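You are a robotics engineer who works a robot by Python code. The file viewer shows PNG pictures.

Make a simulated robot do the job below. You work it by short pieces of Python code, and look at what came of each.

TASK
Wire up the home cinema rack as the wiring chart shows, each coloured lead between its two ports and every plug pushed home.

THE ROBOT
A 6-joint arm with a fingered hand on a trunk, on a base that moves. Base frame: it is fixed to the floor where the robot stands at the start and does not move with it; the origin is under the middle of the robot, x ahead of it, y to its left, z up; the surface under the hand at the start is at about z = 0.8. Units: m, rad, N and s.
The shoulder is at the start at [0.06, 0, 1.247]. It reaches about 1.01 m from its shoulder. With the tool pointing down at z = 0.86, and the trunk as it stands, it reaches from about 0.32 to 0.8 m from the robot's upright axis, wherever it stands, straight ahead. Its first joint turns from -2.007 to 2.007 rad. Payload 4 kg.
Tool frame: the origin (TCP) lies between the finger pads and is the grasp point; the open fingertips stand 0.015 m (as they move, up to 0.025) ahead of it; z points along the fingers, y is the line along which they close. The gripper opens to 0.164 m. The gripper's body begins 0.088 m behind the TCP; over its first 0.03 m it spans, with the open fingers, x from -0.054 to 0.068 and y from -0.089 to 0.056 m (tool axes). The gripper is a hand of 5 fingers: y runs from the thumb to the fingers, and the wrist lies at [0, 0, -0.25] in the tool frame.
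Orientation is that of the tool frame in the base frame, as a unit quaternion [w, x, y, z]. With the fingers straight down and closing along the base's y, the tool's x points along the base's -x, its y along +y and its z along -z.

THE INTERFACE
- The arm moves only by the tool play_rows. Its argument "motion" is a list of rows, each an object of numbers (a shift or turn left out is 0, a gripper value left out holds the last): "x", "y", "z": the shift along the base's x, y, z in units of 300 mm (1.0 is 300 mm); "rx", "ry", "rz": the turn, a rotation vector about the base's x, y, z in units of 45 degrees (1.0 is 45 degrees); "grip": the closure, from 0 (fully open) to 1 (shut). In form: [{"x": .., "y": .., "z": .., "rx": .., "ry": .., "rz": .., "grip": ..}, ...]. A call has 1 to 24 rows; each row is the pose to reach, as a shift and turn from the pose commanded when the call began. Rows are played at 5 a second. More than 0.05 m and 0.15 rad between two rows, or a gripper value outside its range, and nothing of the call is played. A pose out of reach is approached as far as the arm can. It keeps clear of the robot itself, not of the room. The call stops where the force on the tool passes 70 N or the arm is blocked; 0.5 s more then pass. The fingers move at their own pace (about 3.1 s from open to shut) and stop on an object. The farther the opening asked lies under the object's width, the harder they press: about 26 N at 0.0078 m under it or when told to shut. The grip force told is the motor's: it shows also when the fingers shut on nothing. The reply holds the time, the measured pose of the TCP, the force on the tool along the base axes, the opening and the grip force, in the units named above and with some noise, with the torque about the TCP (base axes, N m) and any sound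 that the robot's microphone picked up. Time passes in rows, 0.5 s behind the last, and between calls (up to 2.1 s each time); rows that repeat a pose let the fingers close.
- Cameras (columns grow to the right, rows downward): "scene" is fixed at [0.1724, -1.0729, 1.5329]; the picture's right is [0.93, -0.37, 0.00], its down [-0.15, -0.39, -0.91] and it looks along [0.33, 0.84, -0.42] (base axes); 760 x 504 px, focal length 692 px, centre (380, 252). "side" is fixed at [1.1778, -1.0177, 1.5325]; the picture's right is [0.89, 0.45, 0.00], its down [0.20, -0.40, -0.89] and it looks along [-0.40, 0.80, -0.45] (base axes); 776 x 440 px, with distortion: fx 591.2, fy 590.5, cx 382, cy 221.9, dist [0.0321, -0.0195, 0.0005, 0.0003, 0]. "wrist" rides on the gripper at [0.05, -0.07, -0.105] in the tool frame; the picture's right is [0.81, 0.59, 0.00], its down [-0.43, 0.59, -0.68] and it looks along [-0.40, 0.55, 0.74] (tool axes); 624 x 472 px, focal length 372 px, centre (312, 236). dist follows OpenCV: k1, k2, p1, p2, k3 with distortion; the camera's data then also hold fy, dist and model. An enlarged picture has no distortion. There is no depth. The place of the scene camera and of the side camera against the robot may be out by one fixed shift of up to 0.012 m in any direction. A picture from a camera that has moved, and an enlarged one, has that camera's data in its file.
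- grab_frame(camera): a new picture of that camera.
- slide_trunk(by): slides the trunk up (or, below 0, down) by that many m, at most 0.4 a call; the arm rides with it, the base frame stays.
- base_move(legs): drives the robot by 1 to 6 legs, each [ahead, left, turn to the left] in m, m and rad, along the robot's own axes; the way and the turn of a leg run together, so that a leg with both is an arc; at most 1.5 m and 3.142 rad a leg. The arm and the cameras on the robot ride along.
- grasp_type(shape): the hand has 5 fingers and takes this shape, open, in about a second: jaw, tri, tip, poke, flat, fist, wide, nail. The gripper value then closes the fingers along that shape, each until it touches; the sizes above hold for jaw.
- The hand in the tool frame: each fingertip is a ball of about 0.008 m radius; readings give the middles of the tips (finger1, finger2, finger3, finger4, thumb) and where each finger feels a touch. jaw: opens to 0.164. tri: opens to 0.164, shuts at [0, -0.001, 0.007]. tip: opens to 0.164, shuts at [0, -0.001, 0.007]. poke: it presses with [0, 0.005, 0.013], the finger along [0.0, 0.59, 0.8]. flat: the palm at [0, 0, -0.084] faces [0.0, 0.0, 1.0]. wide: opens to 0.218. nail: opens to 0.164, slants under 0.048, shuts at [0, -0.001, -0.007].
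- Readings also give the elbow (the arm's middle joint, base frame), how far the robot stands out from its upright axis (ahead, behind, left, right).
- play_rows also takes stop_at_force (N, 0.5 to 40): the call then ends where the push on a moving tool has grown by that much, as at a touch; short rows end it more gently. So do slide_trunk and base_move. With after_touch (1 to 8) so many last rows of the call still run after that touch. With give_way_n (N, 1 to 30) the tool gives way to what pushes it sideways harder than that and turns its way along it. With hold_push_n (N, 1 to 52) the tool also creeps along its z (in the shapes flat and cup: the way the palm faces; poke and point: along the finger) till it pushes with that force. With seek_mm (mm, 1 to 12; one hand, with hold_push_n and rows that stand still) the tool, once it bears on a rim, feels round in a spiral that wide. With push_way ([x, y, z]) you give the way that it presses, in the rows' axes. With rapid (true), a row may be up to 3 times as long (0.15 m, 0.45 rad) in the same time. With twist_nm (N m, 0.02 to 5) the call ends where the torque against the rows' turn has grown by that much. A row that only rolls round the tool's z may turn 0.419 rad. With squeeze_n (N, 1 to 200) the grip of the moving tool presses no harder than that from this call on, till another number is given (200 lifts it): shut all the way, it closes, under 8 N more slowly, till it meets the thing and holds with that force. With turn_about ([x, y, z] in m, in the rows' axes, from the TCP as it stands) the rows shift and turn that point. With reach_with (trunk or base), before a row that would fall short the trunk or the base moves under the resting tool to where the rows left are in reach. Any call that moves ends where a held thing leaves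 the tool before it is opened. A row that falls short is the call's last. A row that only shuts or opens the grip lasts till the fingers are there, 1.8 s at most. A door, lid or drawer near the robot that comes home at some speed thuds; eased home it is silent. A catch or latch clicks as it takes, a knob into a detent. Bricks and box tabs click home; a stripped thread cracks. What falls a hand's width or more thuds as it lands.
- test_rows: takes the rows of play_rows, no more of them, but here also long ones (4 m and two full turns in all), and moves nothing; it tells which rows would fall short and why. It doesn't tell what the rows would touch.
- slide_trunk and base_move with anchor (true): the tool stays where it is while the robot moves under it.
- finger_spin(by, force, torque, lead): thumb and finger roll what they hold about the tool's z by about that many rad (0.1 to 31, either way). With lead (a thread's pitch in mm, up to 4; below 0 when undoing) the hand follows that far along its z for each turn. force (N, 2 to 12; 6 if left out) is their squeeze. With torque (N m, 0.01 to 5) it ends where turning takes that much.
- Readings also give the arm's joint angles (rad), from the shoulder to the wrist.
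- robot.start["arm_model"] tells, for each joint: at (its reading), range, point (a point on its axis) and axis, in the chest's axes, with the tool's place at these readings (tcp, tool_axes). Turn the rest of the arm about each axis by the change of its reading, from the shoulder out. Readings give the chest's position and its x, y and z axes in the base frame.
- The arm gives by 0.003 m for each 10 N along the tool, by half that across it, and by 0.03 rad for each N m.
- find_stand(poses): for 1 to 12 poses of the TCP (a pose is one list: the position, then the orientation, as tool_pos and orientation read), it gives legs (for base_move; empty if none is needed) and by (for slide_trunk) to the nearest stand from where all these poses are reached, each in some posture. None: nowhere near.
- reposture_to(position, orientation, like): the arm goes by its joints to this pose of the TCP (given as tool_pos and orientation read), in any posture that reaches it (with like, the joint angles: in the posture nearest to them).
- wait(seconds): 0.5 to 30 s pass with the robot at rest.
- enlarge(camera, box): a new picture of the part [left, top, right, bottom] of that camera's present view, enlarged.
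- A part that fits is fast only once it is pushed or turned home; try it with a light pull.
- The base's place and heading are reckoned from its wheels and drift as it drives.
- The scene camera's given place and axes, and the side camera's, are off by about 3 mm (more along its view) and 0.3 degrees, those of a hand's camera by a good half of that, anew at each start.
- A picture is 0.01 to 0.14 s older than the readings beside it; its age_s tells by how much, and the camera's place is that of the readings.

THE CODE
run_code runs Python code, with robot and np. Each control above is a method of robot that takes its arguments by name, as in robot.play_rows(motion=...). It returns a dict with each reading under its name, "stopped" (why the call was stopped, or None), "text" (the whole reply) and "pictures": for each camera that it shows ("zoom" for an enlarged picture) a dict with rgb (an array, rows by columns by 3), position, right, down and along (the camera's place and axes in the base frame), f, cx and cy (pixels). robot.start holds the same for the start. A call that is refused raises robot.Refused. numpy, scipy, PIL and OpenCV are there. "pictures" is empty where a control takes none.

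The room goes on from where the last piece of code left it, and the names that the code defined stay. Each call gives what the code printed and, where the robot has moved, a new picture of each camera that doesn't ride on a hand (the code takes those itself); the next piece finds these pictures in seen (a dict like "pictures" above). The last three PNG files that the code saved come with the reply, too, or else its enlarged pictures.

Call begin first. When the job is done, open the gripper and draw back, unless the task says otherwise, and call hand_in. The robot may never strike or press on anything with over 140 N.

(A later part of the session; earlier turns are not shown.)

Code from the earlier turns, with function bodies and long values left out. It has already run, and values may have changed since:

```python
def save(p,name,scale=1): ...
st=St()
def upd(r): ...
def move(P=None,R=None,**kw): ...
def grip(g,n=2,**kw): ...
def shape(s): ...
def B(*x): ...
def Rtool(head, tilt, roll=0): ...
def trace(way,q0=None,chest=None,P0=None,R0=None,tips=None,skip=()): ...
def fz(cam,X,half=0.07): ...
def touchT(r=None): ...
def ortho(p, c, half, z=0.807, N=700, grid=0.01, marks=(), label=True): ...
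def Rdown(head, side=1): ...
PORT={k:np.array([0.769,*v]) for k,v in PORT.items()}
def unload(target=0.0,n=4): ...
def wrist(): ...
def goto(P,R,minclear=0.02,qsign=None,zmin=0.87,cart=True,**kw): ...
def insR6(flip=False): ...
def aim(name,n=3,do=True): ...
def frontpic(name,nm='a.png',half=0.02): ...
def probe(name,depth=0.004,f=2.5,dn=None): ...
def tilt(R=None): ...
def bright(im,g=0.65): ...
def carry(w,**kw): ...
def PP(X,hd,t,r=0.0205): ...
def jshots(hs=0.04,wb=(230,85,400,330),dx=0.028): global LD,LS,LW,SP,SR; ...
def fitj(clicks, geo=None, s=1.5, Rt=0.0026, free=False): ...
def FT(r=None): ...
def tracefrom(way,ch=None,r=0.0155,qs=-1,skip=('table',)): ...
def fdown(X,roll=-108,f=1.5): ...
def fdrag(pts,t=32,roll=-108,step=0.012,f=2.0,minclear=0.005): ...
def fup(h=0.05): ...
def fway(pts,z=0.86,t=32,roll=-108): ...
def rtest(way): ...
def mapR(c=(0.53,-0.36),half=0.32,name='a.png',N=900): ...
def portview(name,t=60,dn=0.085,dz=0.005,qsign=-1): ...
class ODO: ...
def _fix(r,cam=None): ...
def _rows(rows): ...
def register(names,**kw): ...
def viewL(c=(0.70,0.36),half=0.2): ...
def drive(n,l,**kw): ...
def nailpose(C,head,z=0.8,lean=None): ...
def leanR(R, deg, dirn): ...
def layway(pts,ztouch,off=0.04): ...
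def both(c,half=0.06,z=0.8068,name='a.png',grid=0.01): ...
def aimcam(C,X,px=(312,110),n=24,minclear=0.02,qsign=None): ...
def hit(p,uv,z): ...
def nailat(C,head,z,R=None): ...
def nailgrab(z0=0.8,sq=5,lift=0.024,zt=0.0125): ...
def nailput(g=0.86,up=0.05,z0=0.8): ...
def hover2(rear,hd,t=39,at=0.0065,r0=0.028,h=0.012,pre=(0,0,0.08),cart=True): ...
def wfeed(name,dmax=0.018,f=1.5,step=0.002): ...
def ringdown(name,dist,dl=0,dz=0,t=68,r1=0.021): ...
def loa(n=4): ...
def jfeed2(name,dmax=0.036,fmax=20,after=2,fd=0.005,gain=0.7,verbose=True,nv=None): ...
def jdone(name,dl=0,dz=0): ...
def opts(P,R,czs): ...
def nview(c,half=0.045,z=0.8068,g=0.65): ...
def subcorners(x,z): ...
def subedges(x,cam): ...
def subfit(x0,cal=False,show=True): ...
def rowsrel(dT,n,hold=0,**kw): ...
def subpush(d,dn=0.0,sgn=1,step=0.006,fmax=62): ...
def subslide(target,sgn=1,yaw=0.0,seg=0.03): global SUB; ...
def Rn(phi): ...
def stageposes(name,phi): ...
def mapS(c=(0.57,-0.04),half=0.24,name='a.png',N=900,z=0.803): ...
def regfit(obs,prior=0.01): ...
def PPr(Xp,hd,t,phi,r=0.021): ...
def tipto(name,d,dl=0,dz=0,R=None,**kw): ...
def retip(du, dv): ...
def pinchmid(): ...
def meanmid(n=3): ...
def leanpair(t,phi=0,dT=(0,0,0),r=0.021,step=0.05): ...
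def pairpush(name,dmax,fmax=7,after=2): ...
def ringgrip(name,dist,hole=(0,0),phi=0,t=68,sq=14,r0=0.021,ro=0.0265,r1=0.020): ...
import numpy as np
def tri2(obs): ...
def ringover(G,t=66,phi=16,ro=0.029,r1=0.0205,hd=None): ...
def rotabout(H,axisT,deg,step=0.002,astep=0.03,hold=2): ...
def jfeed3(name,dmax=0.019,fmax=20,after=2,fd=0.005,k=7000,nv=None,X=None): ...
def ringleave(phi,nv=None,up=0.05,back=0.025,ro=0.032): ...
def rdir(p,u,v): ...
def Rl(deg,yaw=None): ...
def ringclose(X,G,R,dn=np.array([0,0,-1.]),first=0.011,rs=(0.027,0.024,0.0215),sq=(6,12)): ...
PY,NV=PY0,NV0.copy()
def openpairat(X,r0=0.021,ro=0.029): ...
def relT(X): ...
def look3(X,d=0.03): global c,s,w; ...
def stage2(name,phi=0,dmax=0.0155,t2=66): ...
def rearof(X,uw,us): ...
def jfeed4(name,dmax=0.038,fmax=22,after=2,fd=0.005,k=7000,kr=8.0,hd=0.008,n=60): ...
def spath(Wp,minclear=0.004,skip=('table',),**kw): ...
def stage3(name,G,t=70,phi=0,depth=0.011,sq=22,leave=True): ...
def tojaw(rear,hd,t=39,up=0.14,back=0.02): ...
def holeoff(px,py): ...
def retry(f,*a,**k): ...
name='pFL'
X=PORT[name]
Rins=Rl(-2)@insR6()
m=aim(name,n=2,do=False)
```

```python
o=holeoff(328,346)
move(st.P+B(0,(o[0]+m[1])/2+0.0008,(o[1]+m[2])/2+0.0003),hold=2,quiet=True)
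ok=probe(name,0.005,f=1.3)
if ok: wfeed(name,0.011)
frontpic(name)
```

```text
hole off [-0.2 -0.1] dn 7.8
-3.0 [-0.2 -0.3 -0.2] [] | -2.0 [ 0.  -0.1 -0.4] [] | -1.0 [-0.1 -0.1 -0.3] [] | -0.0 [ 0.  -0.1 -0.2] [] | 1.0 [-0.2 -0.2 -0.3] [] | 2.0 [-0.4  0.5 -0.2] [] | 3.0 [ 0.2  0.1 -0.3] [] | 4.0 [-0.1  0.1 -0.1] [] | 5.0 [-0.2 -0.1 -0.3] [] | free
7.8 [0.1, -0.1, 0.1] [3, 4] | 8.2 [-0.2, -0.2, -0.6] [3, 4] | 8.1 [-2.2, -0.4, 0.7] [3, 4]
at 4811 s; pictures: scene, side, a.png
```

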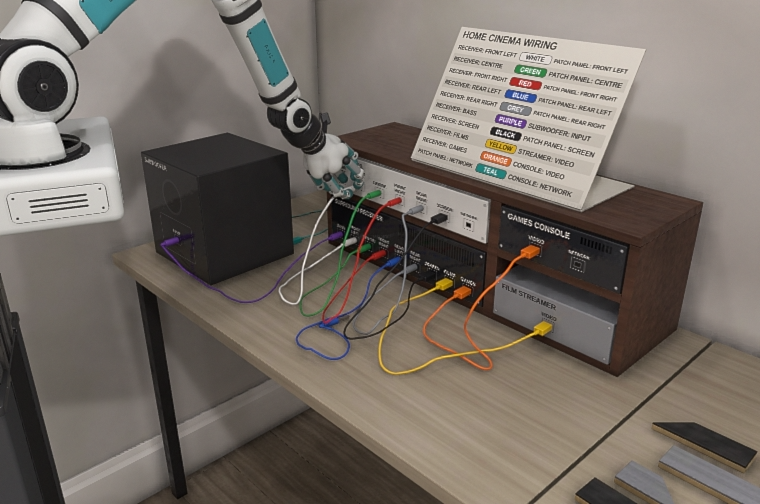

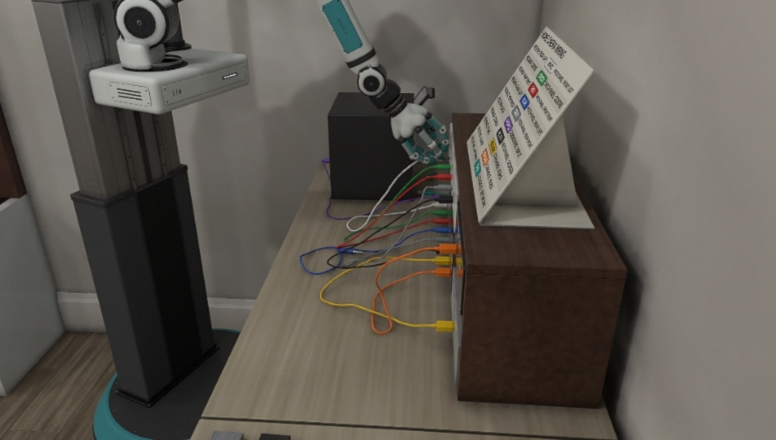

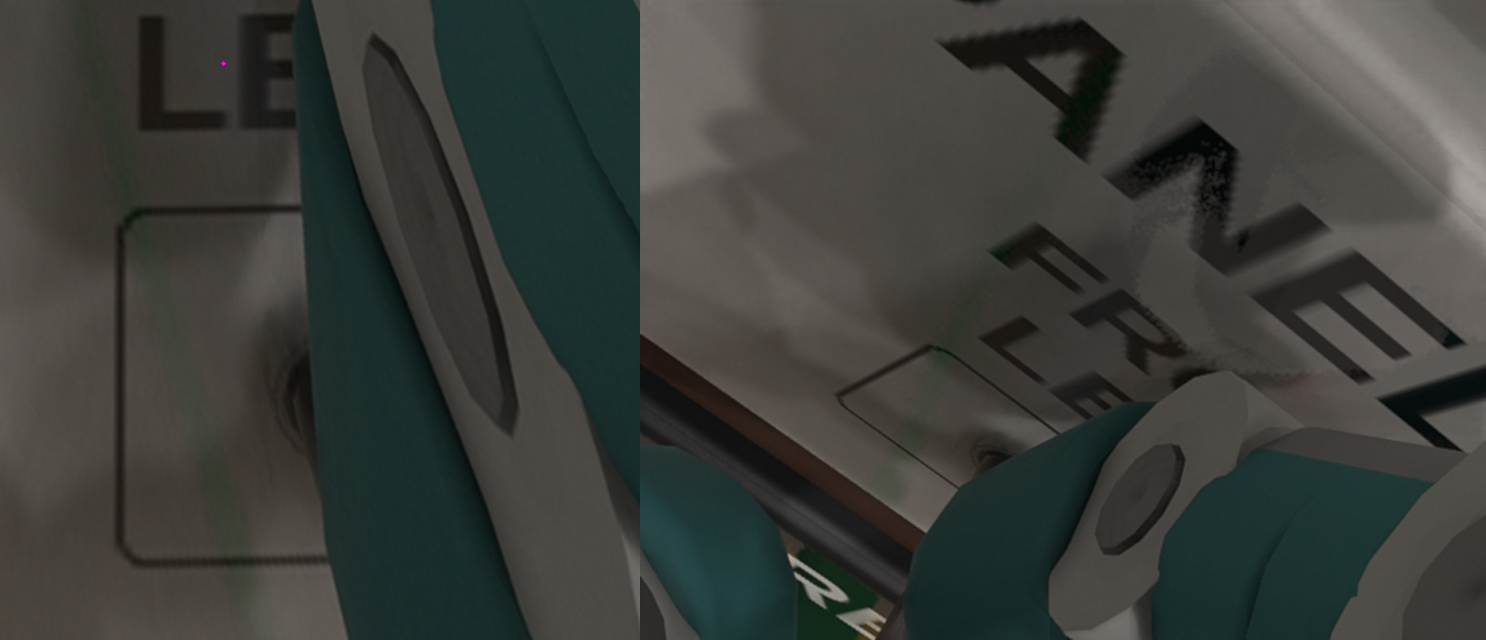

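```python
leanpair(48,0); leanpair(56,0); print(relT(X))
pairpush(name,0.0155,fmax=5); print(relT(X)); print(unload(-1.5).round(1))
leanpair(70,0); print(relT(X)); st.pc=np.mean([touchT()[k] for k in (3,4)],0)-X
if st.pc[0]>-0.0495: openpairat(X)
look3(X)
```

```text
0.7 {'rack': (0.011, 'knuckle')}
48 [-1.4 -0.4 -0. ] {3: [0.7203, 0.0618, 0.9887], 4: [0.7195, 0.0756, 0.9894]} None
0.66 {'rack': (0.017, 'tip')}
56 [-1.1  0.3  0.2] {3: [0.7193, 0.0636, 0.988], 4: [0.7193, 0.0768, 0.9884]} None
{3: [-47.5, -6.0, -2.5], 4: [-47.5, 7.2, -2.1]}
10.0 [-2.0, 0.3, 0.1] [3, 4] | 9.7 [-4.0, 0.0, 0.5] [3, 4] | 10.0 [-4.4, 0.2, 0.0] [3, 4] | 10.1 [-6.1, -0.0, 0.5] [3, 4]
{3: [-47.4, -7.1, -1.2], 4: [-46.4, 6.4, -0.9]}
[-1.3 -0.5 -0.2]
0.37 {}
70 [-0.4 -0.9  0.2] {3: [0.7198, 0.0627, 0.9897], 4: [0.7181, 0.0768, 0.9894]} None
{3: [-47.0, -6.9, -0.8], 4: [-48.7, 7.2, -1.1]}
 [-0.2 -0.7 -0.4] [3, 4] |  [-0.5 -0.5  0.1] [3, 4] |  [-0.8  0.4 -0.8] [] | [[-28.6, 0.0, 50.1], [-34.7, -28.3, 30.6], [-46.7, -17.4, -1.4], [-46.5, 16.5, 0.4], [-34.9, 28.1, 31.5]]
at 4824 s; pictures: scene, side, a.png, b.png
```

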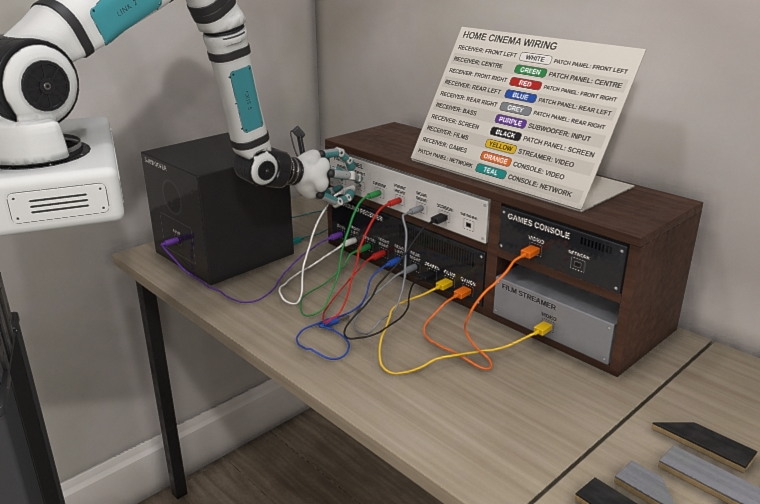

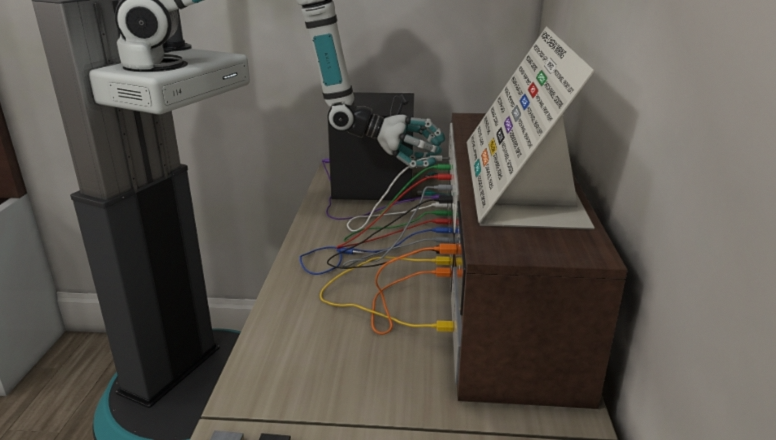

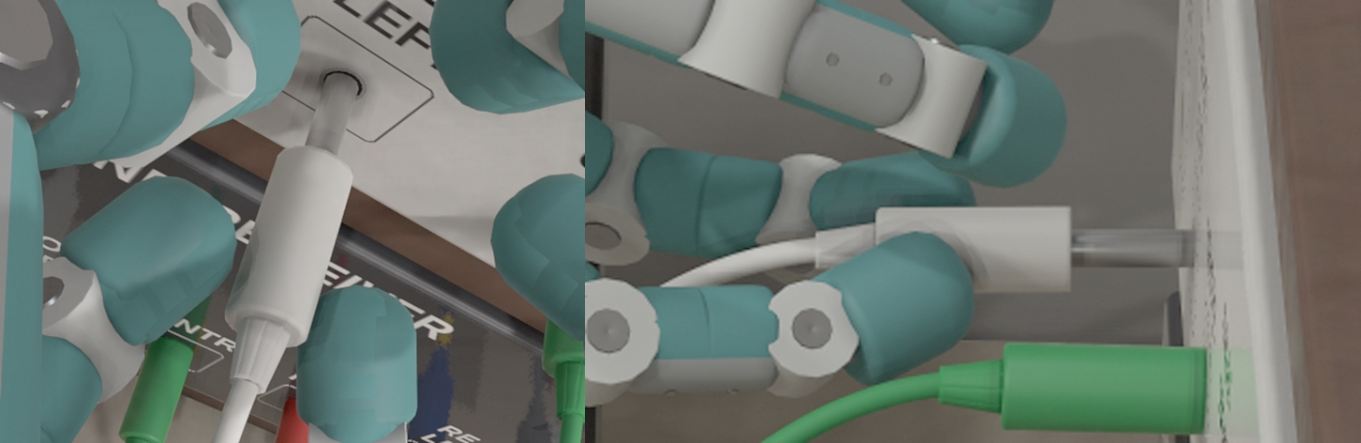

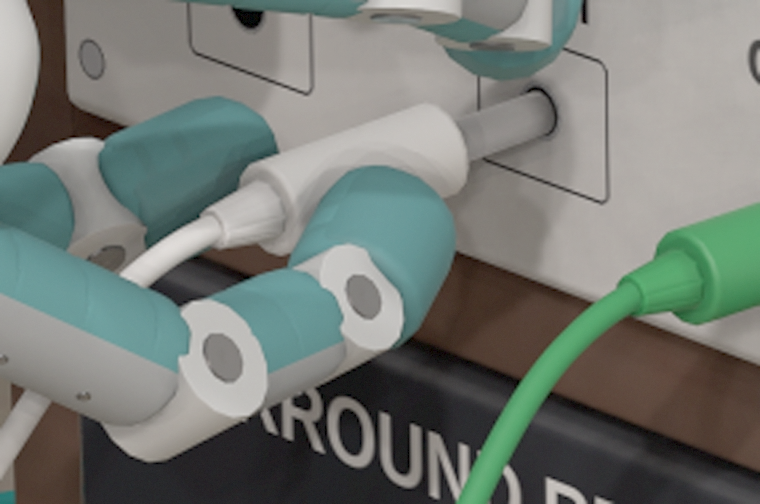

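```python
Xr=rearof(X,(267,326),(877,249)); Xf_=rearof(X,(316,168),(1071,249))
G=(0.65*Xr+0.35*Xf_); print(G*1000)
ok=stage3(name,[-0.040,G[1],G[2]],t=75,phi=0,depth=0.0102); print(ok)
```

```text
rear [-51.6  -1.1  -1.4]
rear [-19.5  -1.2  -0.2]
[-40.371   -1.1253  -0.9474]
0.24 {'pl_pC': (0.011, 'knuckle')}
[ 0.2 -0.9 -0.3] []
[ 0.2 -0.2  0. ] [] [[-44.8, -13.9, -12.8], [-44.9, 14.7, -12.1]]
[ 0.2 -0.1 -0.2] [] [[-42.8, -11.5, -15.6], [-43.0, 16.1, -15.5]]
[ 0.1 -0.  -0.1] [] [[-44.4, -7.8, -15.9], [-44.3, 15.1, -16.1]]
off [ 0.1 -4.6 -1.3]
0.0096 6.1 [-0.2 -0.9  0.4] {1: [-34.9, 2.9, 6.4], 2: [-37.0, -5.4, 1.7], 3: [-42.0, -3.1, -6.6], 4: [-42.6, 6.8, -5.2], 5: [-37.4, 8.2, 1.6]}
0.0089 11.9 [ 0.6 -1.8  1.6] {1: [-35.6, 2.5, 7.1], 2: [-36.8, -5.2, 1.7], 3: [-41.1, -1.8, -6.8], 4: [-42.0, 6.9, -5.5], 5: [-38.8, 8.8, 1.7]}
10.6 [-0.3, -1.7, 2.5] [0.0, 0.01] | 10.7 [-0.8, -0.9, 1.8] [-0.03, -0.01] | 11.4 [-1.4, -1.5, 1.4] [-0.02, 0.05] | 11.9 [-2.2, -1.0, 1.2] [-0.0, 0.03] | 12.8 [-3.4, -0.2, 1.3] [-0.06, -0.0] | 13.8 [-4.1, -0.6, 2.3] [-0.02, 0.0] | 14.1 [-5.9, -1.4, 2.9] [0.01, 0.0] | 16.1 [-3.3, -1.9, 1.5] [-0.03, 0.0] | 17.2 [-2.9, -1.1, 1.8] [0.0, -0.02] | 18.7 [-3.1, -0.6, 1.2] [-0.05, -0.02] | 18.7 [-3.8, -1.4, 2.0] [0.03, 0.02] | 19.0 [-5.0, -1.5, 1.3] [-0.0, -0.01] | 20.7 [-5.9, -1.1, 1.0] [0.01, 0.01] | 21.0 [-7.3, -0.6, 2.0] [-0.01, -0.0] | 20.6 [-8.1, -1.2, 2.0] [0.02, 0.01] | 21.1 [-9.4, -1.1, 1.3] [0.01, 0.02] | 20.5 [-10.5, -1.6, 1.5] [-0.05, 0.03] | 21.0 [-11.6, -1.3, 1.6] [-0.04, 0.03] | 21.4 [-11.6, -1.3, 1.4] [-0.01, 0.03] | 25.0 [-9.6, -1.2, 2.1] [0.01, 0.02] | 25.3 [-9.3, -0.8, 1.5] [0.01, -0.03] | 26.1 [-9.6, -1.4, 1.5] [-0.03, 0.05] | 28.3 [-9.2, -1.7, 1.8] [-0.0, 0.01] | 28.5 [-9.6, -1.2, 1.8] [-0.03, -0.01] | 28.8 [-9.3, -1.5, 0.2] [-0.06, 0.02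] | 31.4 [-9.5, -1.3, 0.6] [-0.07, 0.02]['heard: snap'] | 31.4 [-8.9, -0.7, 0.6] [-0.03, 0.04] | 31.8 [-10.4, -1.9, -0.7] [-0.04, 0.04] snap tilt 77.0
{1: [-14.6, 0.6, 6.7], 2: [-15.6, -6.6, 1.8], 3: [-19.0, -4.4, -5.9], 4: [-19.7, 4.8, -4.8], 5: [-17.4, 6.4, 1.3]}
unloaded [-0.4 -2.2 -4.8]
[-0.9 -0.9 -1.3] []
[ 0.1  0.  -0.2] []
[0.3 0.  0. ] []
[-0.2  0.1 -0.4] []
[1.  0.8 0.3] []
[ 0.3 -0.8  0.7] []
True
at 4871 s; pictures: scene, side, b.png
```

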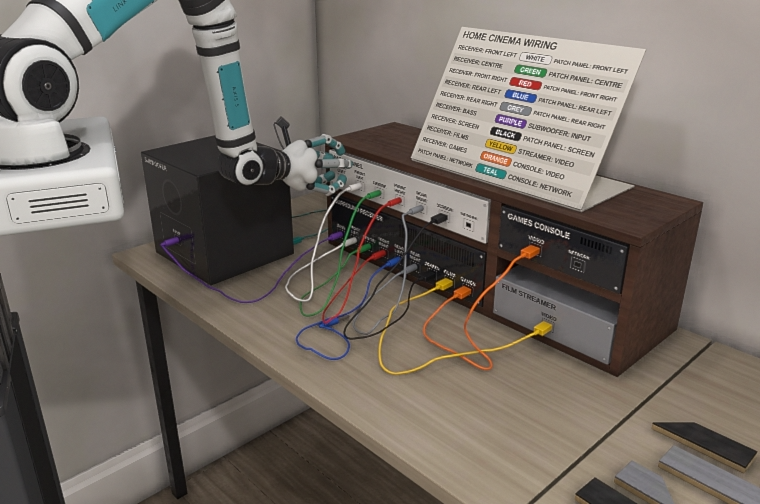

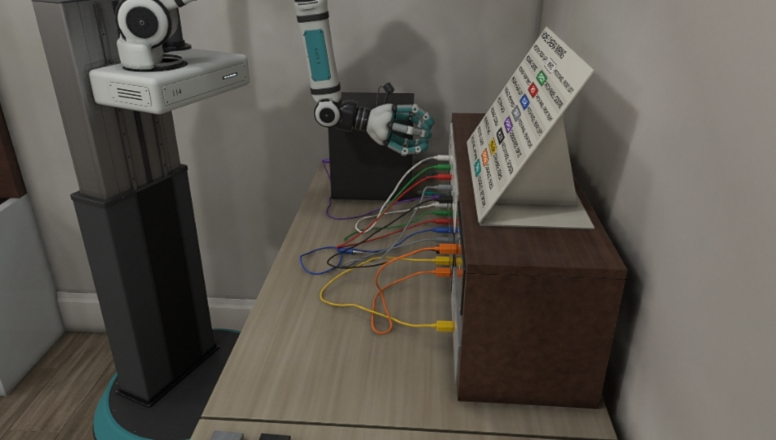

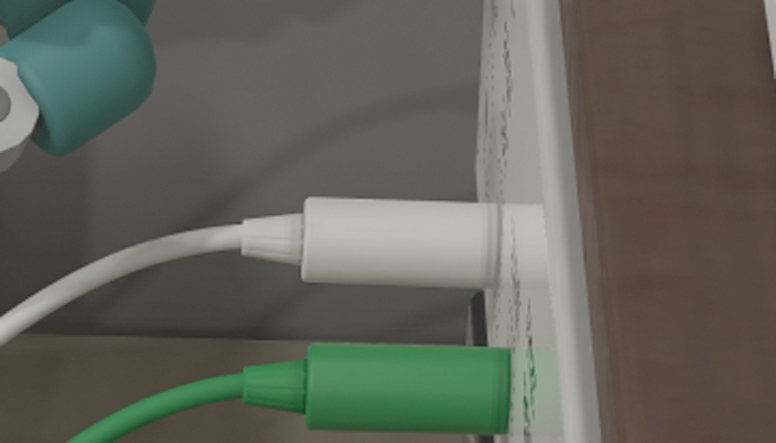

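```python
spath([(st.P-NV*0.03+[0,0,0.02],st.R),(B(0.60,0.05,1.12),Rtool(0,50,-72)),(B(0.52,-0.04,1.06),Rtool(-10,42,-72))],step=0.015)
mapS((0.55,-0.03),0.22,'a.png')
a=fz('scene',B(0.51,-0.12,0.81),0.07); b=fz('side',B(0.51,-0.12,0.81),0.07)
save(np.hstack([bright(a['rgb'][:440],0.7),bright(b['rgb'][:440],0.7)]),'b.png')
w=wrist(); save(bright(ortho(w,(0.51,-0.11),0.09,z=0.805,N=800,grid=0.02),0.65),'c.png')
```

```text
[ 0.3 -0.3  0.1] []  | [-0.2 -0.9 -0.3] []  | [ 0.   0.1 -1.1] []  |
at 4876 s; pictures: scene, side, a.png, b.png, c.png
```

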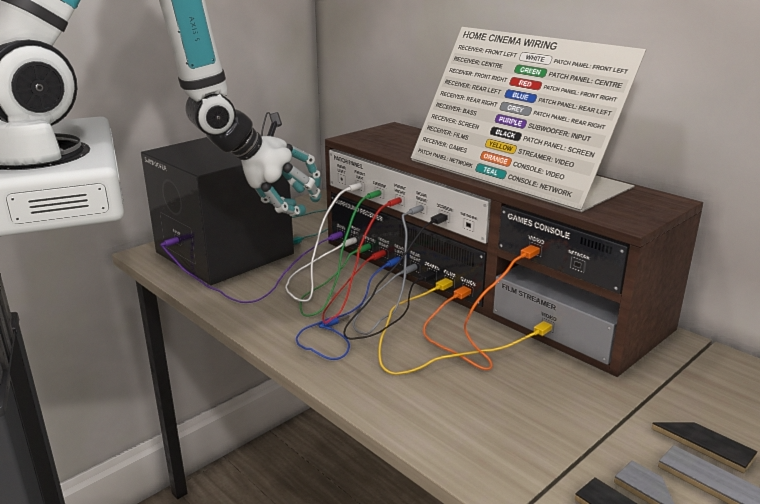

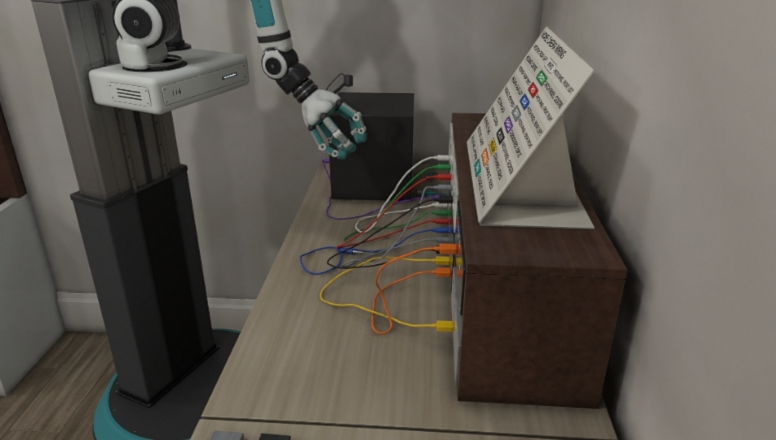

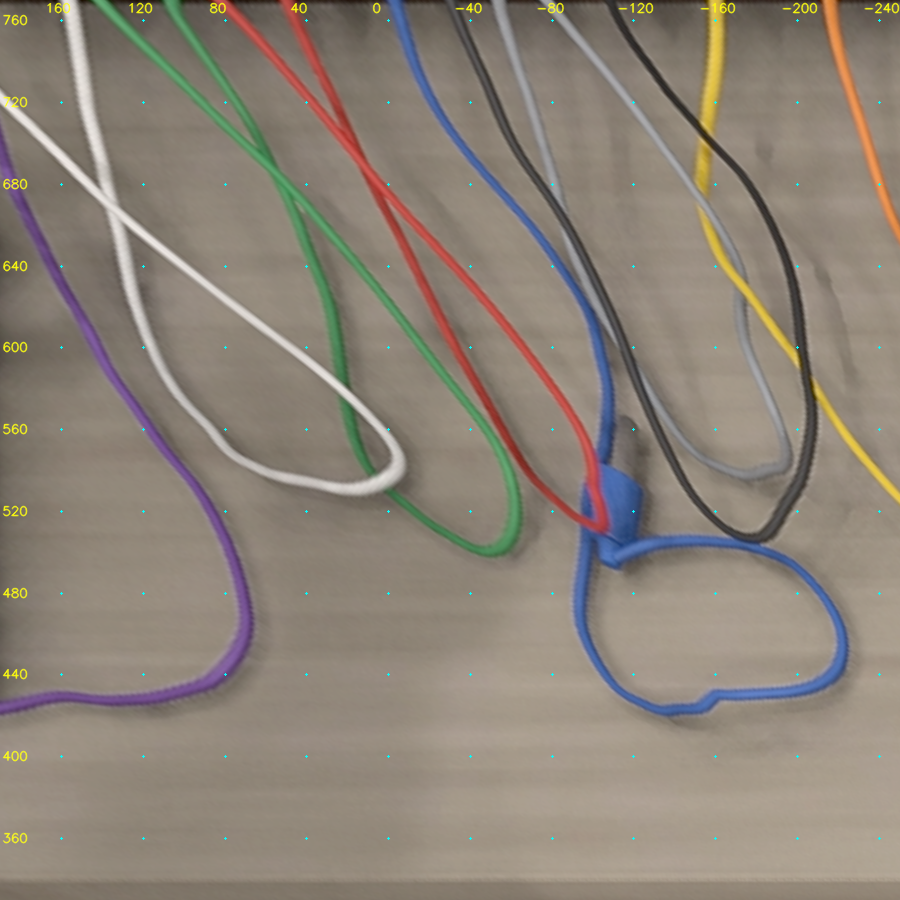

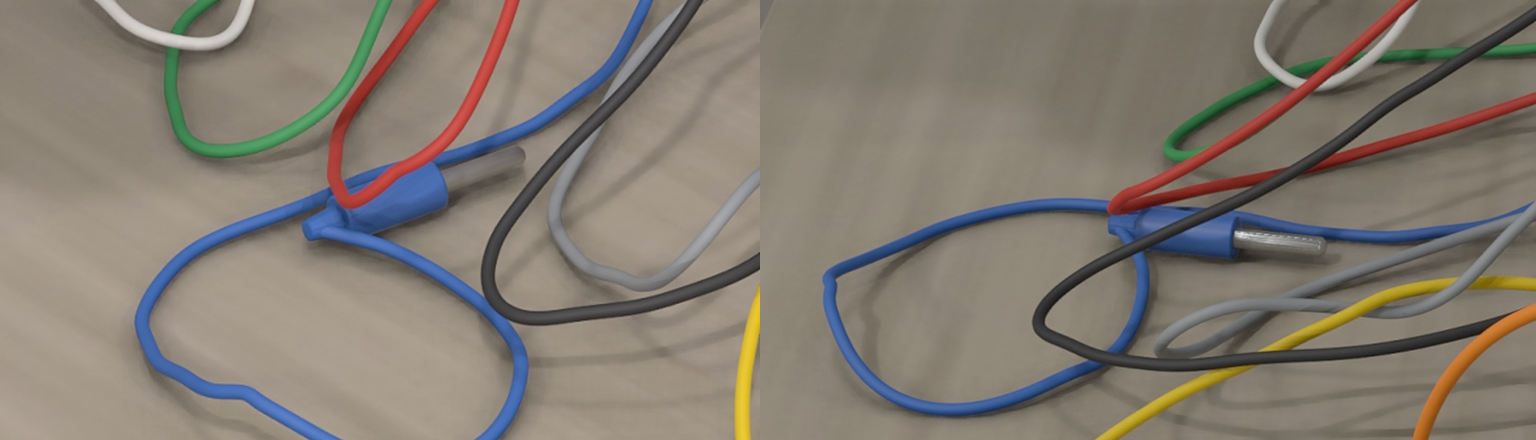

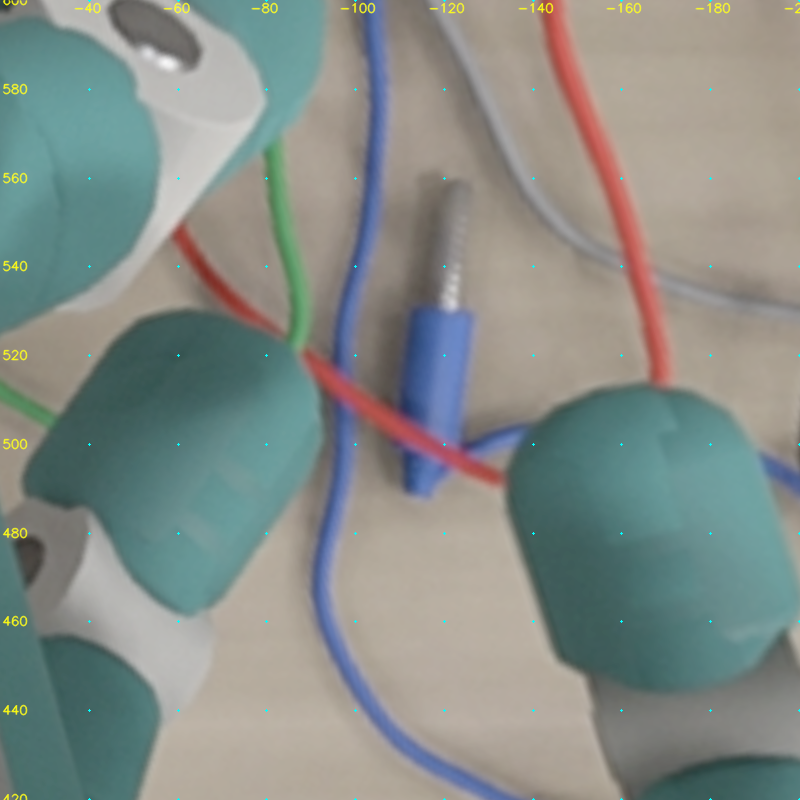

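```python
spath([(B(0.54,-0.15,1.10),Rtool(-10,42,-72))],step=0.02)
shape('nail'); grip(0.89,2,squeeze_n=200)
C=(0.462,-0.222); hd=170
retry(goto,B(C[0],C[1]-0.02,1.02),Rdown(hd),qsign=1,cart=False,zmin=0.99)
print(st.r['joint angles'])
nailat(C,hd,0.86); w=nview(C,z=0.802)
```

```text
[-0.9  0.9 -0.4] []  | 
[0.108, 0.604, 0.0, 2.047, -0.007, 0.492, -1.878]
at 4894 s; pictures: scene, side, a.png
```

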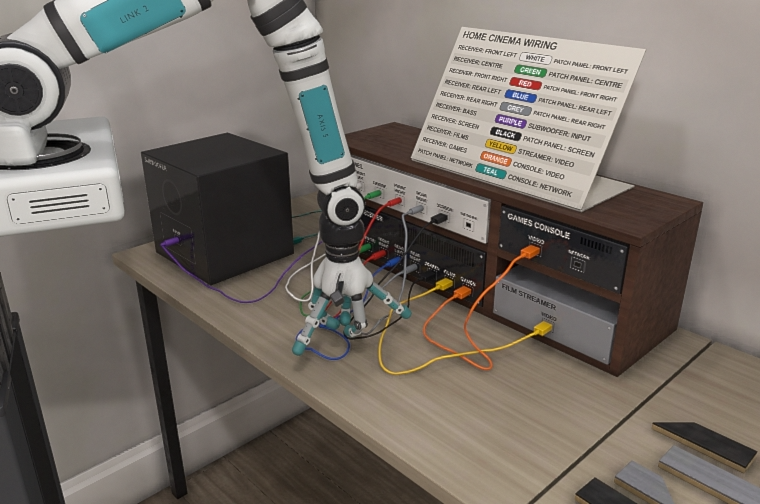

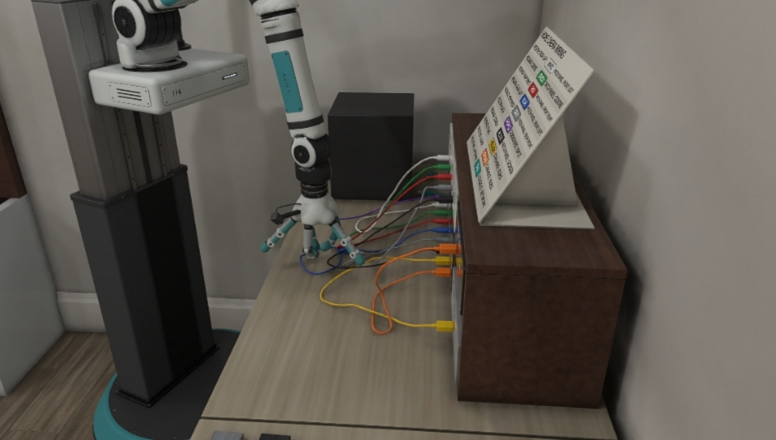

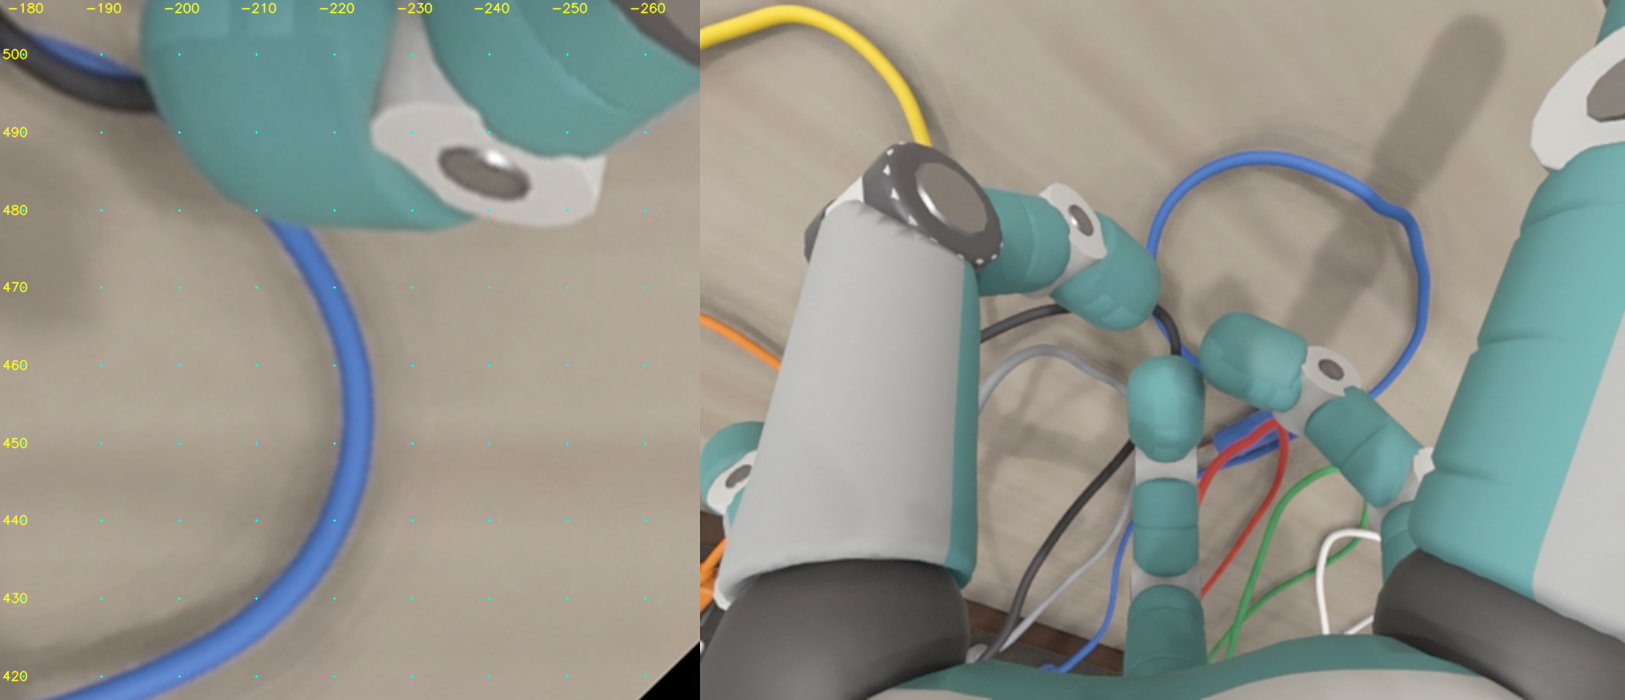

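```python
C=(0.453,-0.2228); hd=180
nailat(C,hd,0.83); nailgrab(0.8)
r=upd(robot.play_rows(motion=[{'grip':1.0}]*2,squeeze_n=9)); print(r['opening'],r['grip_force'],touchT())
save(wrist()['rgb'],'a.png')
```

```text
down [ 0.  -0.3  2.3] [0.8124 0.8087 0.8079 0.811  0.8085] [3, 5]
0.0 5.1 [-0.6  1.4  5.8] [3, 5] None
0.0 5.2 [-0.4  0.2  0.1] {} None
0.0 9.4 {}
at 4909 s; pictures: scene, side, a.png
```

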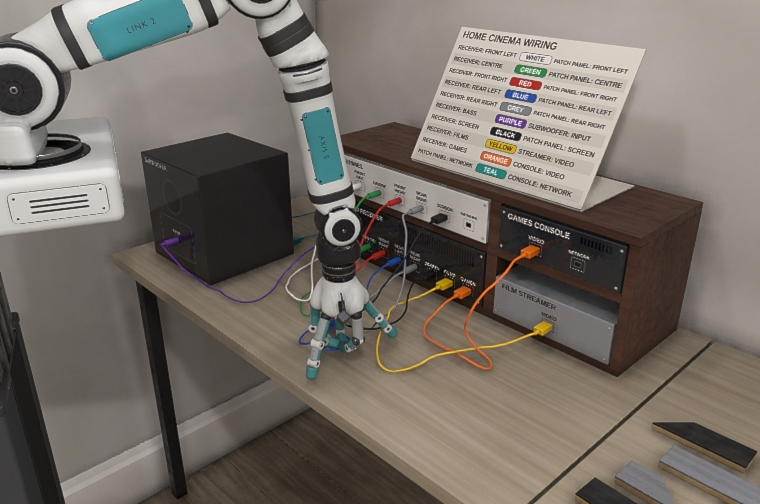

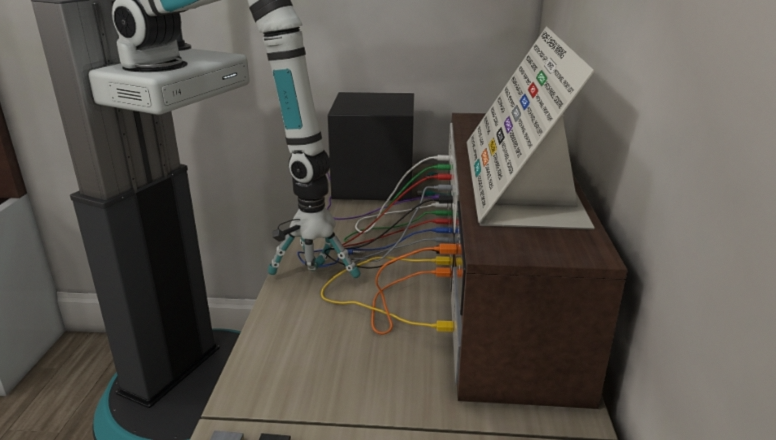

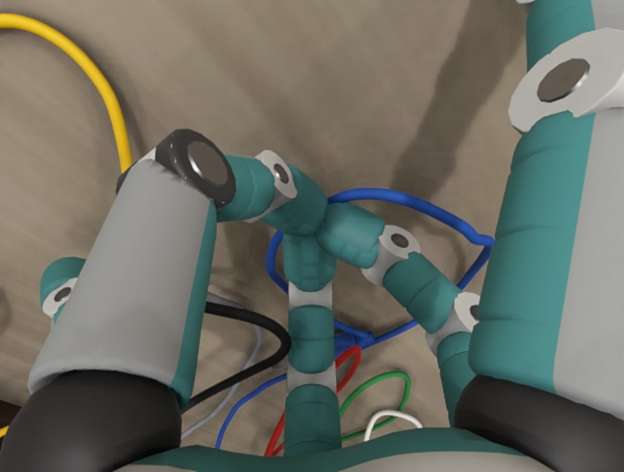

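```python
a=fz('scene',B(0.46,-0.19,0.82),0.06); b=fz('side',B(0.46,-0.19,0.82),0.06)
save(np.hstack([bright(a['rgb'][:440],0.7),bright(b['rgb'][:440],0.7)]),'b.png')
```

```text
at 4909 s; pictures: b.png
```

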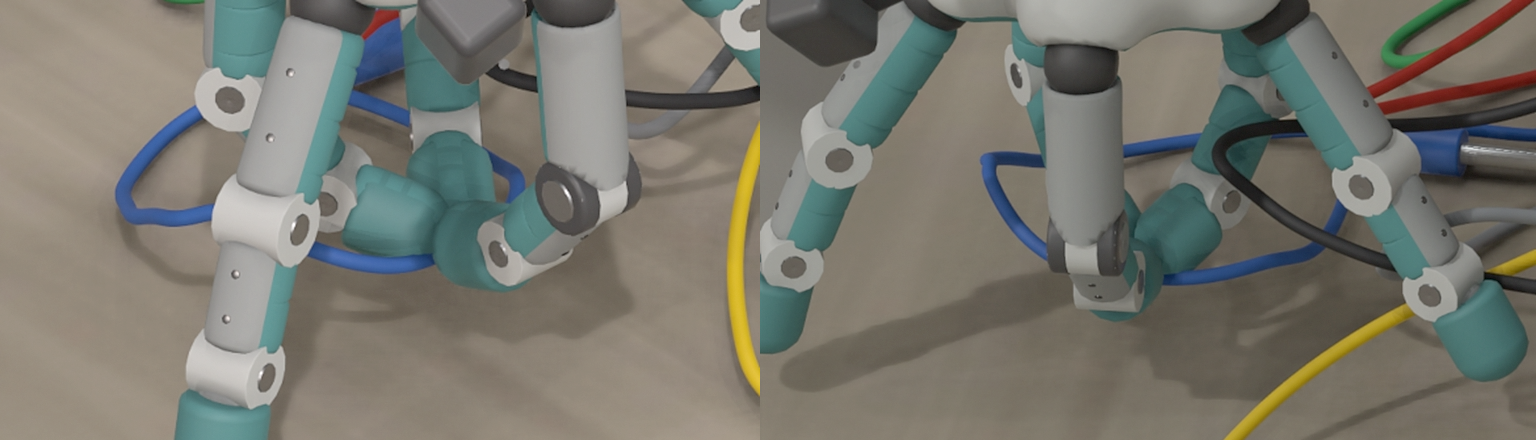

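```python
spath([(st.P+B(-0.015,0,0.03),st.R)],step=0.005,hold=2)
a=fz('scene',B(0.45,-0.19,0.83),0.06); b=fz('side',B(0.45,-0.19,0.83),0.06)
save(np.hstack([bright(a['rgb'][:440],0.7),bright(b['rgb'][:440],0.7)]),'b.png')
```

```text
[0.4 0.5 0.2] []  |
at 4911 s; pictures: scene, side, b.png
```

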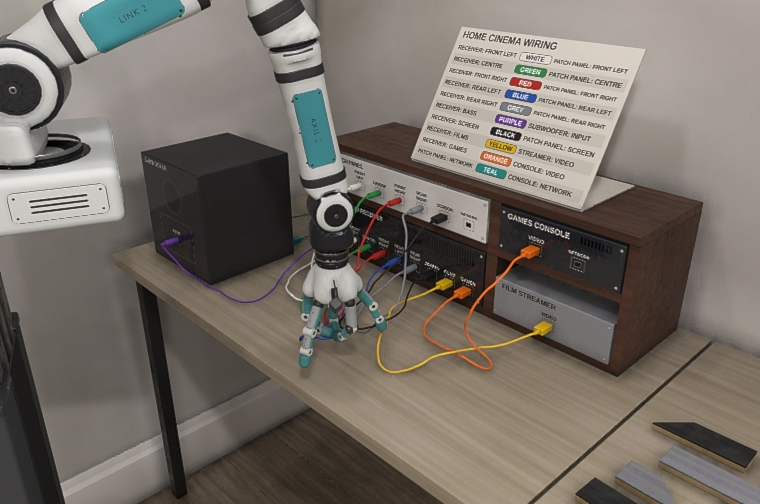

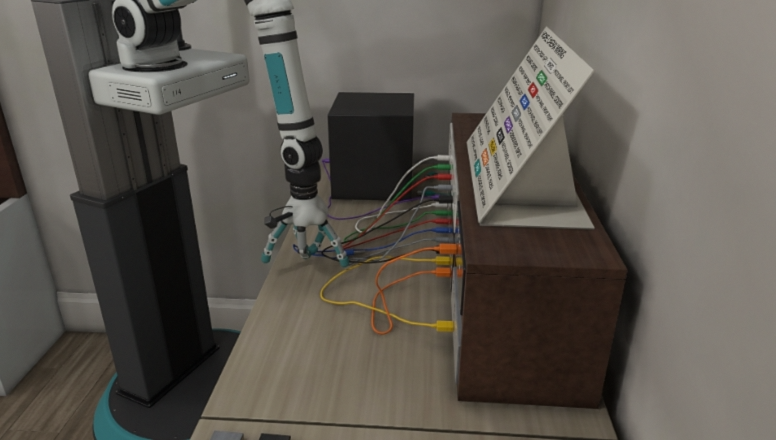

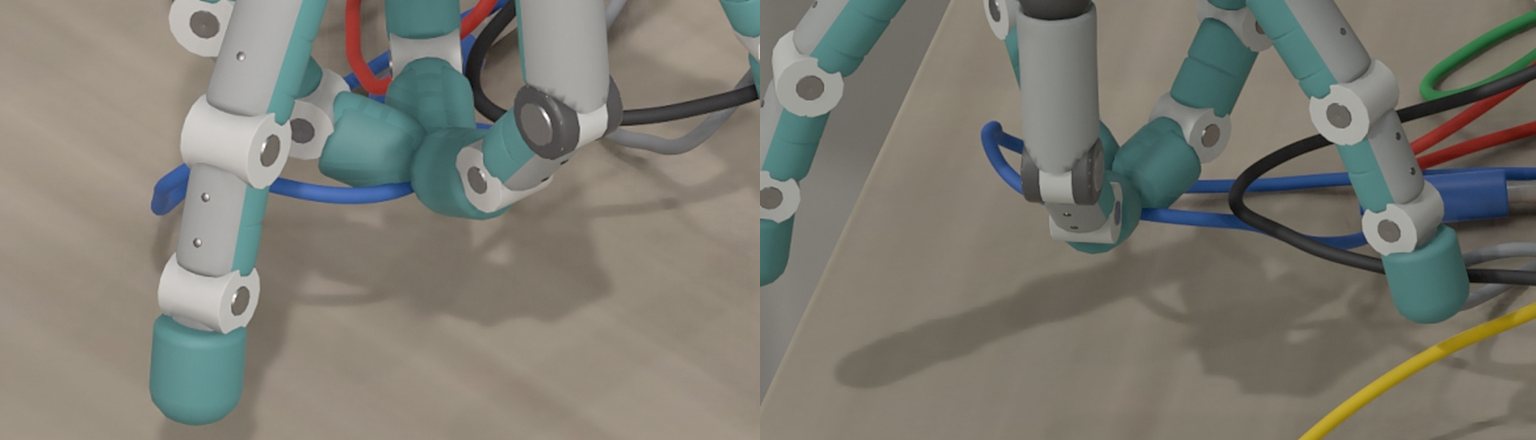

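```python
spath([(B(0.38,-0.21,0.855),leanR(Rdown(175),8,180)),(B(0.345,-0.19,0.865),leanR(Rdown(170),14,180))],step=0.006,hold=2)
a=fz('scene',B(0.44,-0.15,0.83),0.08); b=fz('side',B(0.44,-0.15,0.83),0.08)
save(np.hstack([bright(a['rgb'][:440],0.7),bright(b['rgb'][:440],0.7)]),'b.png')
```

```text
[-0.1  0.1 -0.2] []  | [ 0.4  0.1 -0. ] []  |
at 4916 s; pictures: scene, side, b.png
```

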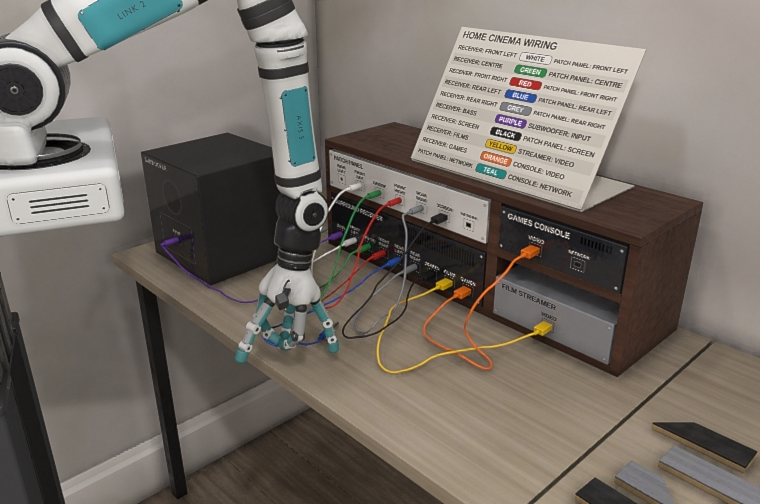

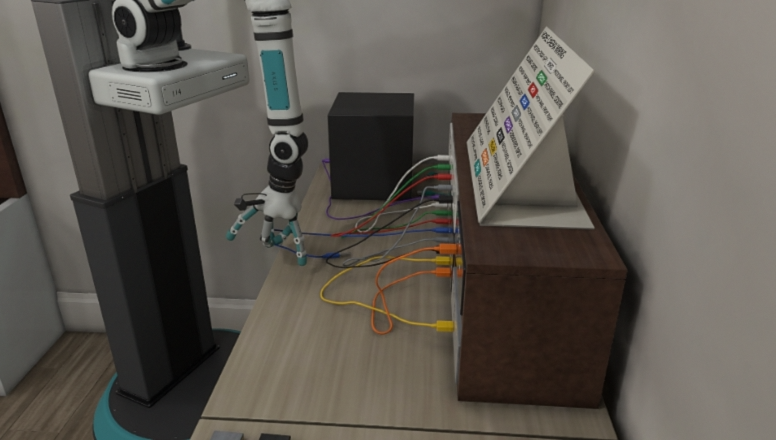

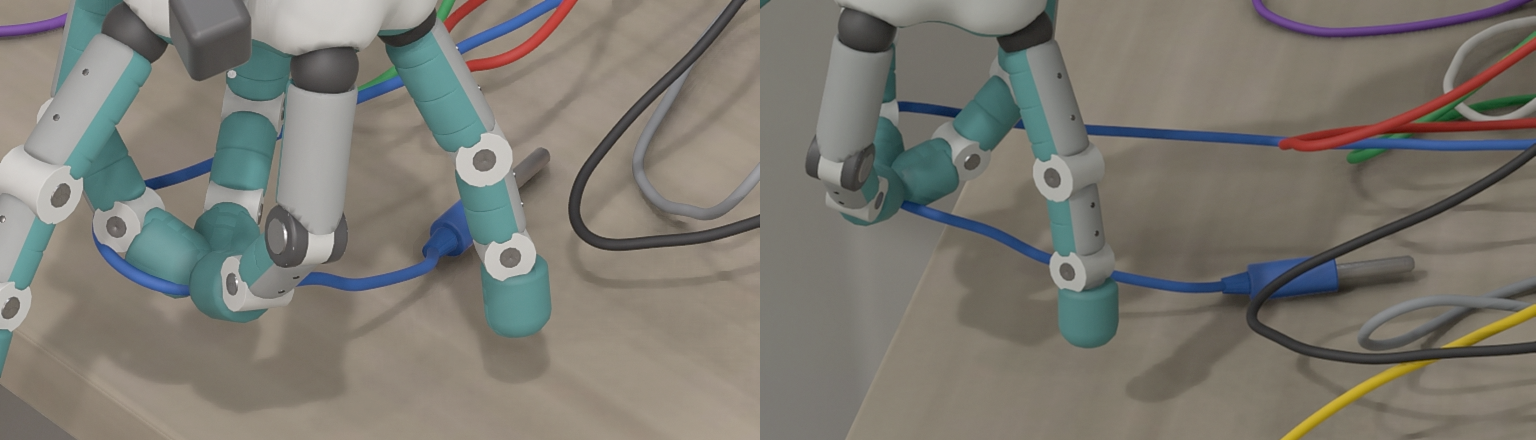

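```python
Wp=[(B(0.315,-0.17,0.865),leanR(Rdown(165),20,180)),(B(0.33,-0.08,0.865),leanR(Rdown(140),20,180)),(B(0.37,-0.035,0.85),leanR(Rdown(110),14,180))]
tr=trace(Wp,skip=('table',)); print(tr); rtest(Wp)
spath(Wp,step=0.006,hold=2)
mapS((0.50,-0.08),0.17,'a.png')
```

```text
{'q': array([-0.35,  1.01,  0.  ,  2.09, -0.03,  0.28, -0.35]), 'margin': 0.43, 'maxstep': 0.08, 'err': 0.0, 'clear': {}}
[0.8 0.4 0.2] []  | [ 0.2 -0.4 -0.4] []  | [ 0.1  0.4 -0.5] []  |
at 4924 s; pictures: scene, side, a.png
```

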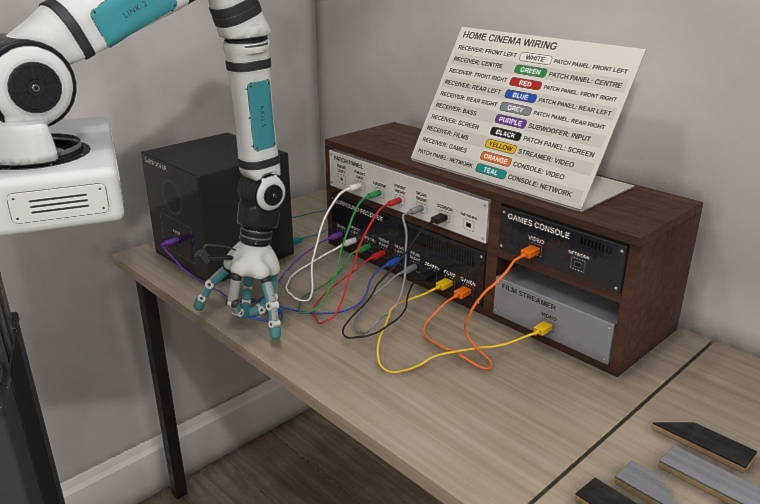

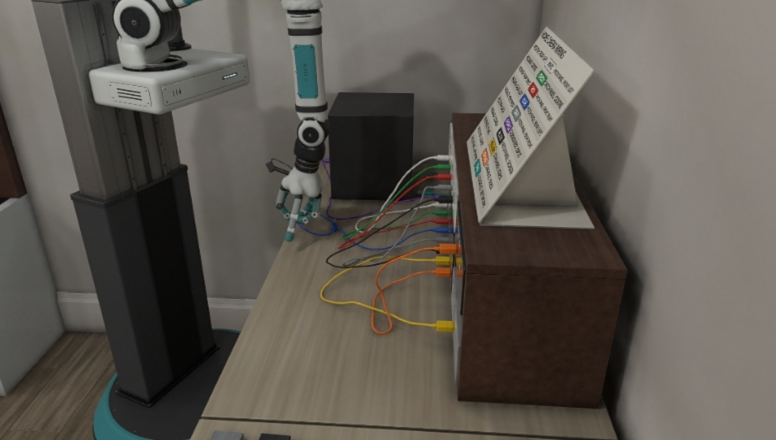

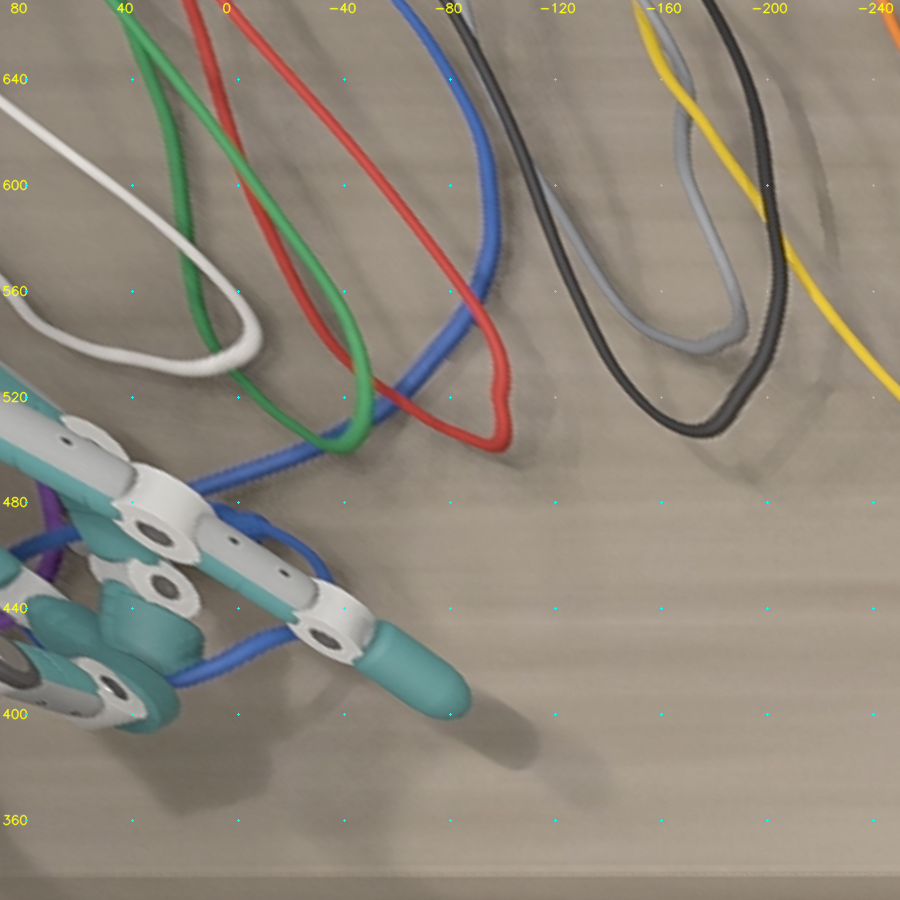

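```python
a=fz('scene',B(0.45,0.0,0.82),0.08); b=fz('side',B(0.45,0.0,0.82),0.08)
save(np.hstack([bright(a['rgb'][:440],0.7),bright(b['rgb'][:440],0.7)]),'b.png')
w=nview((0.45,0.0),half=0.09)
```

```text
at 4924 s; pictures: b.png, a.png
```

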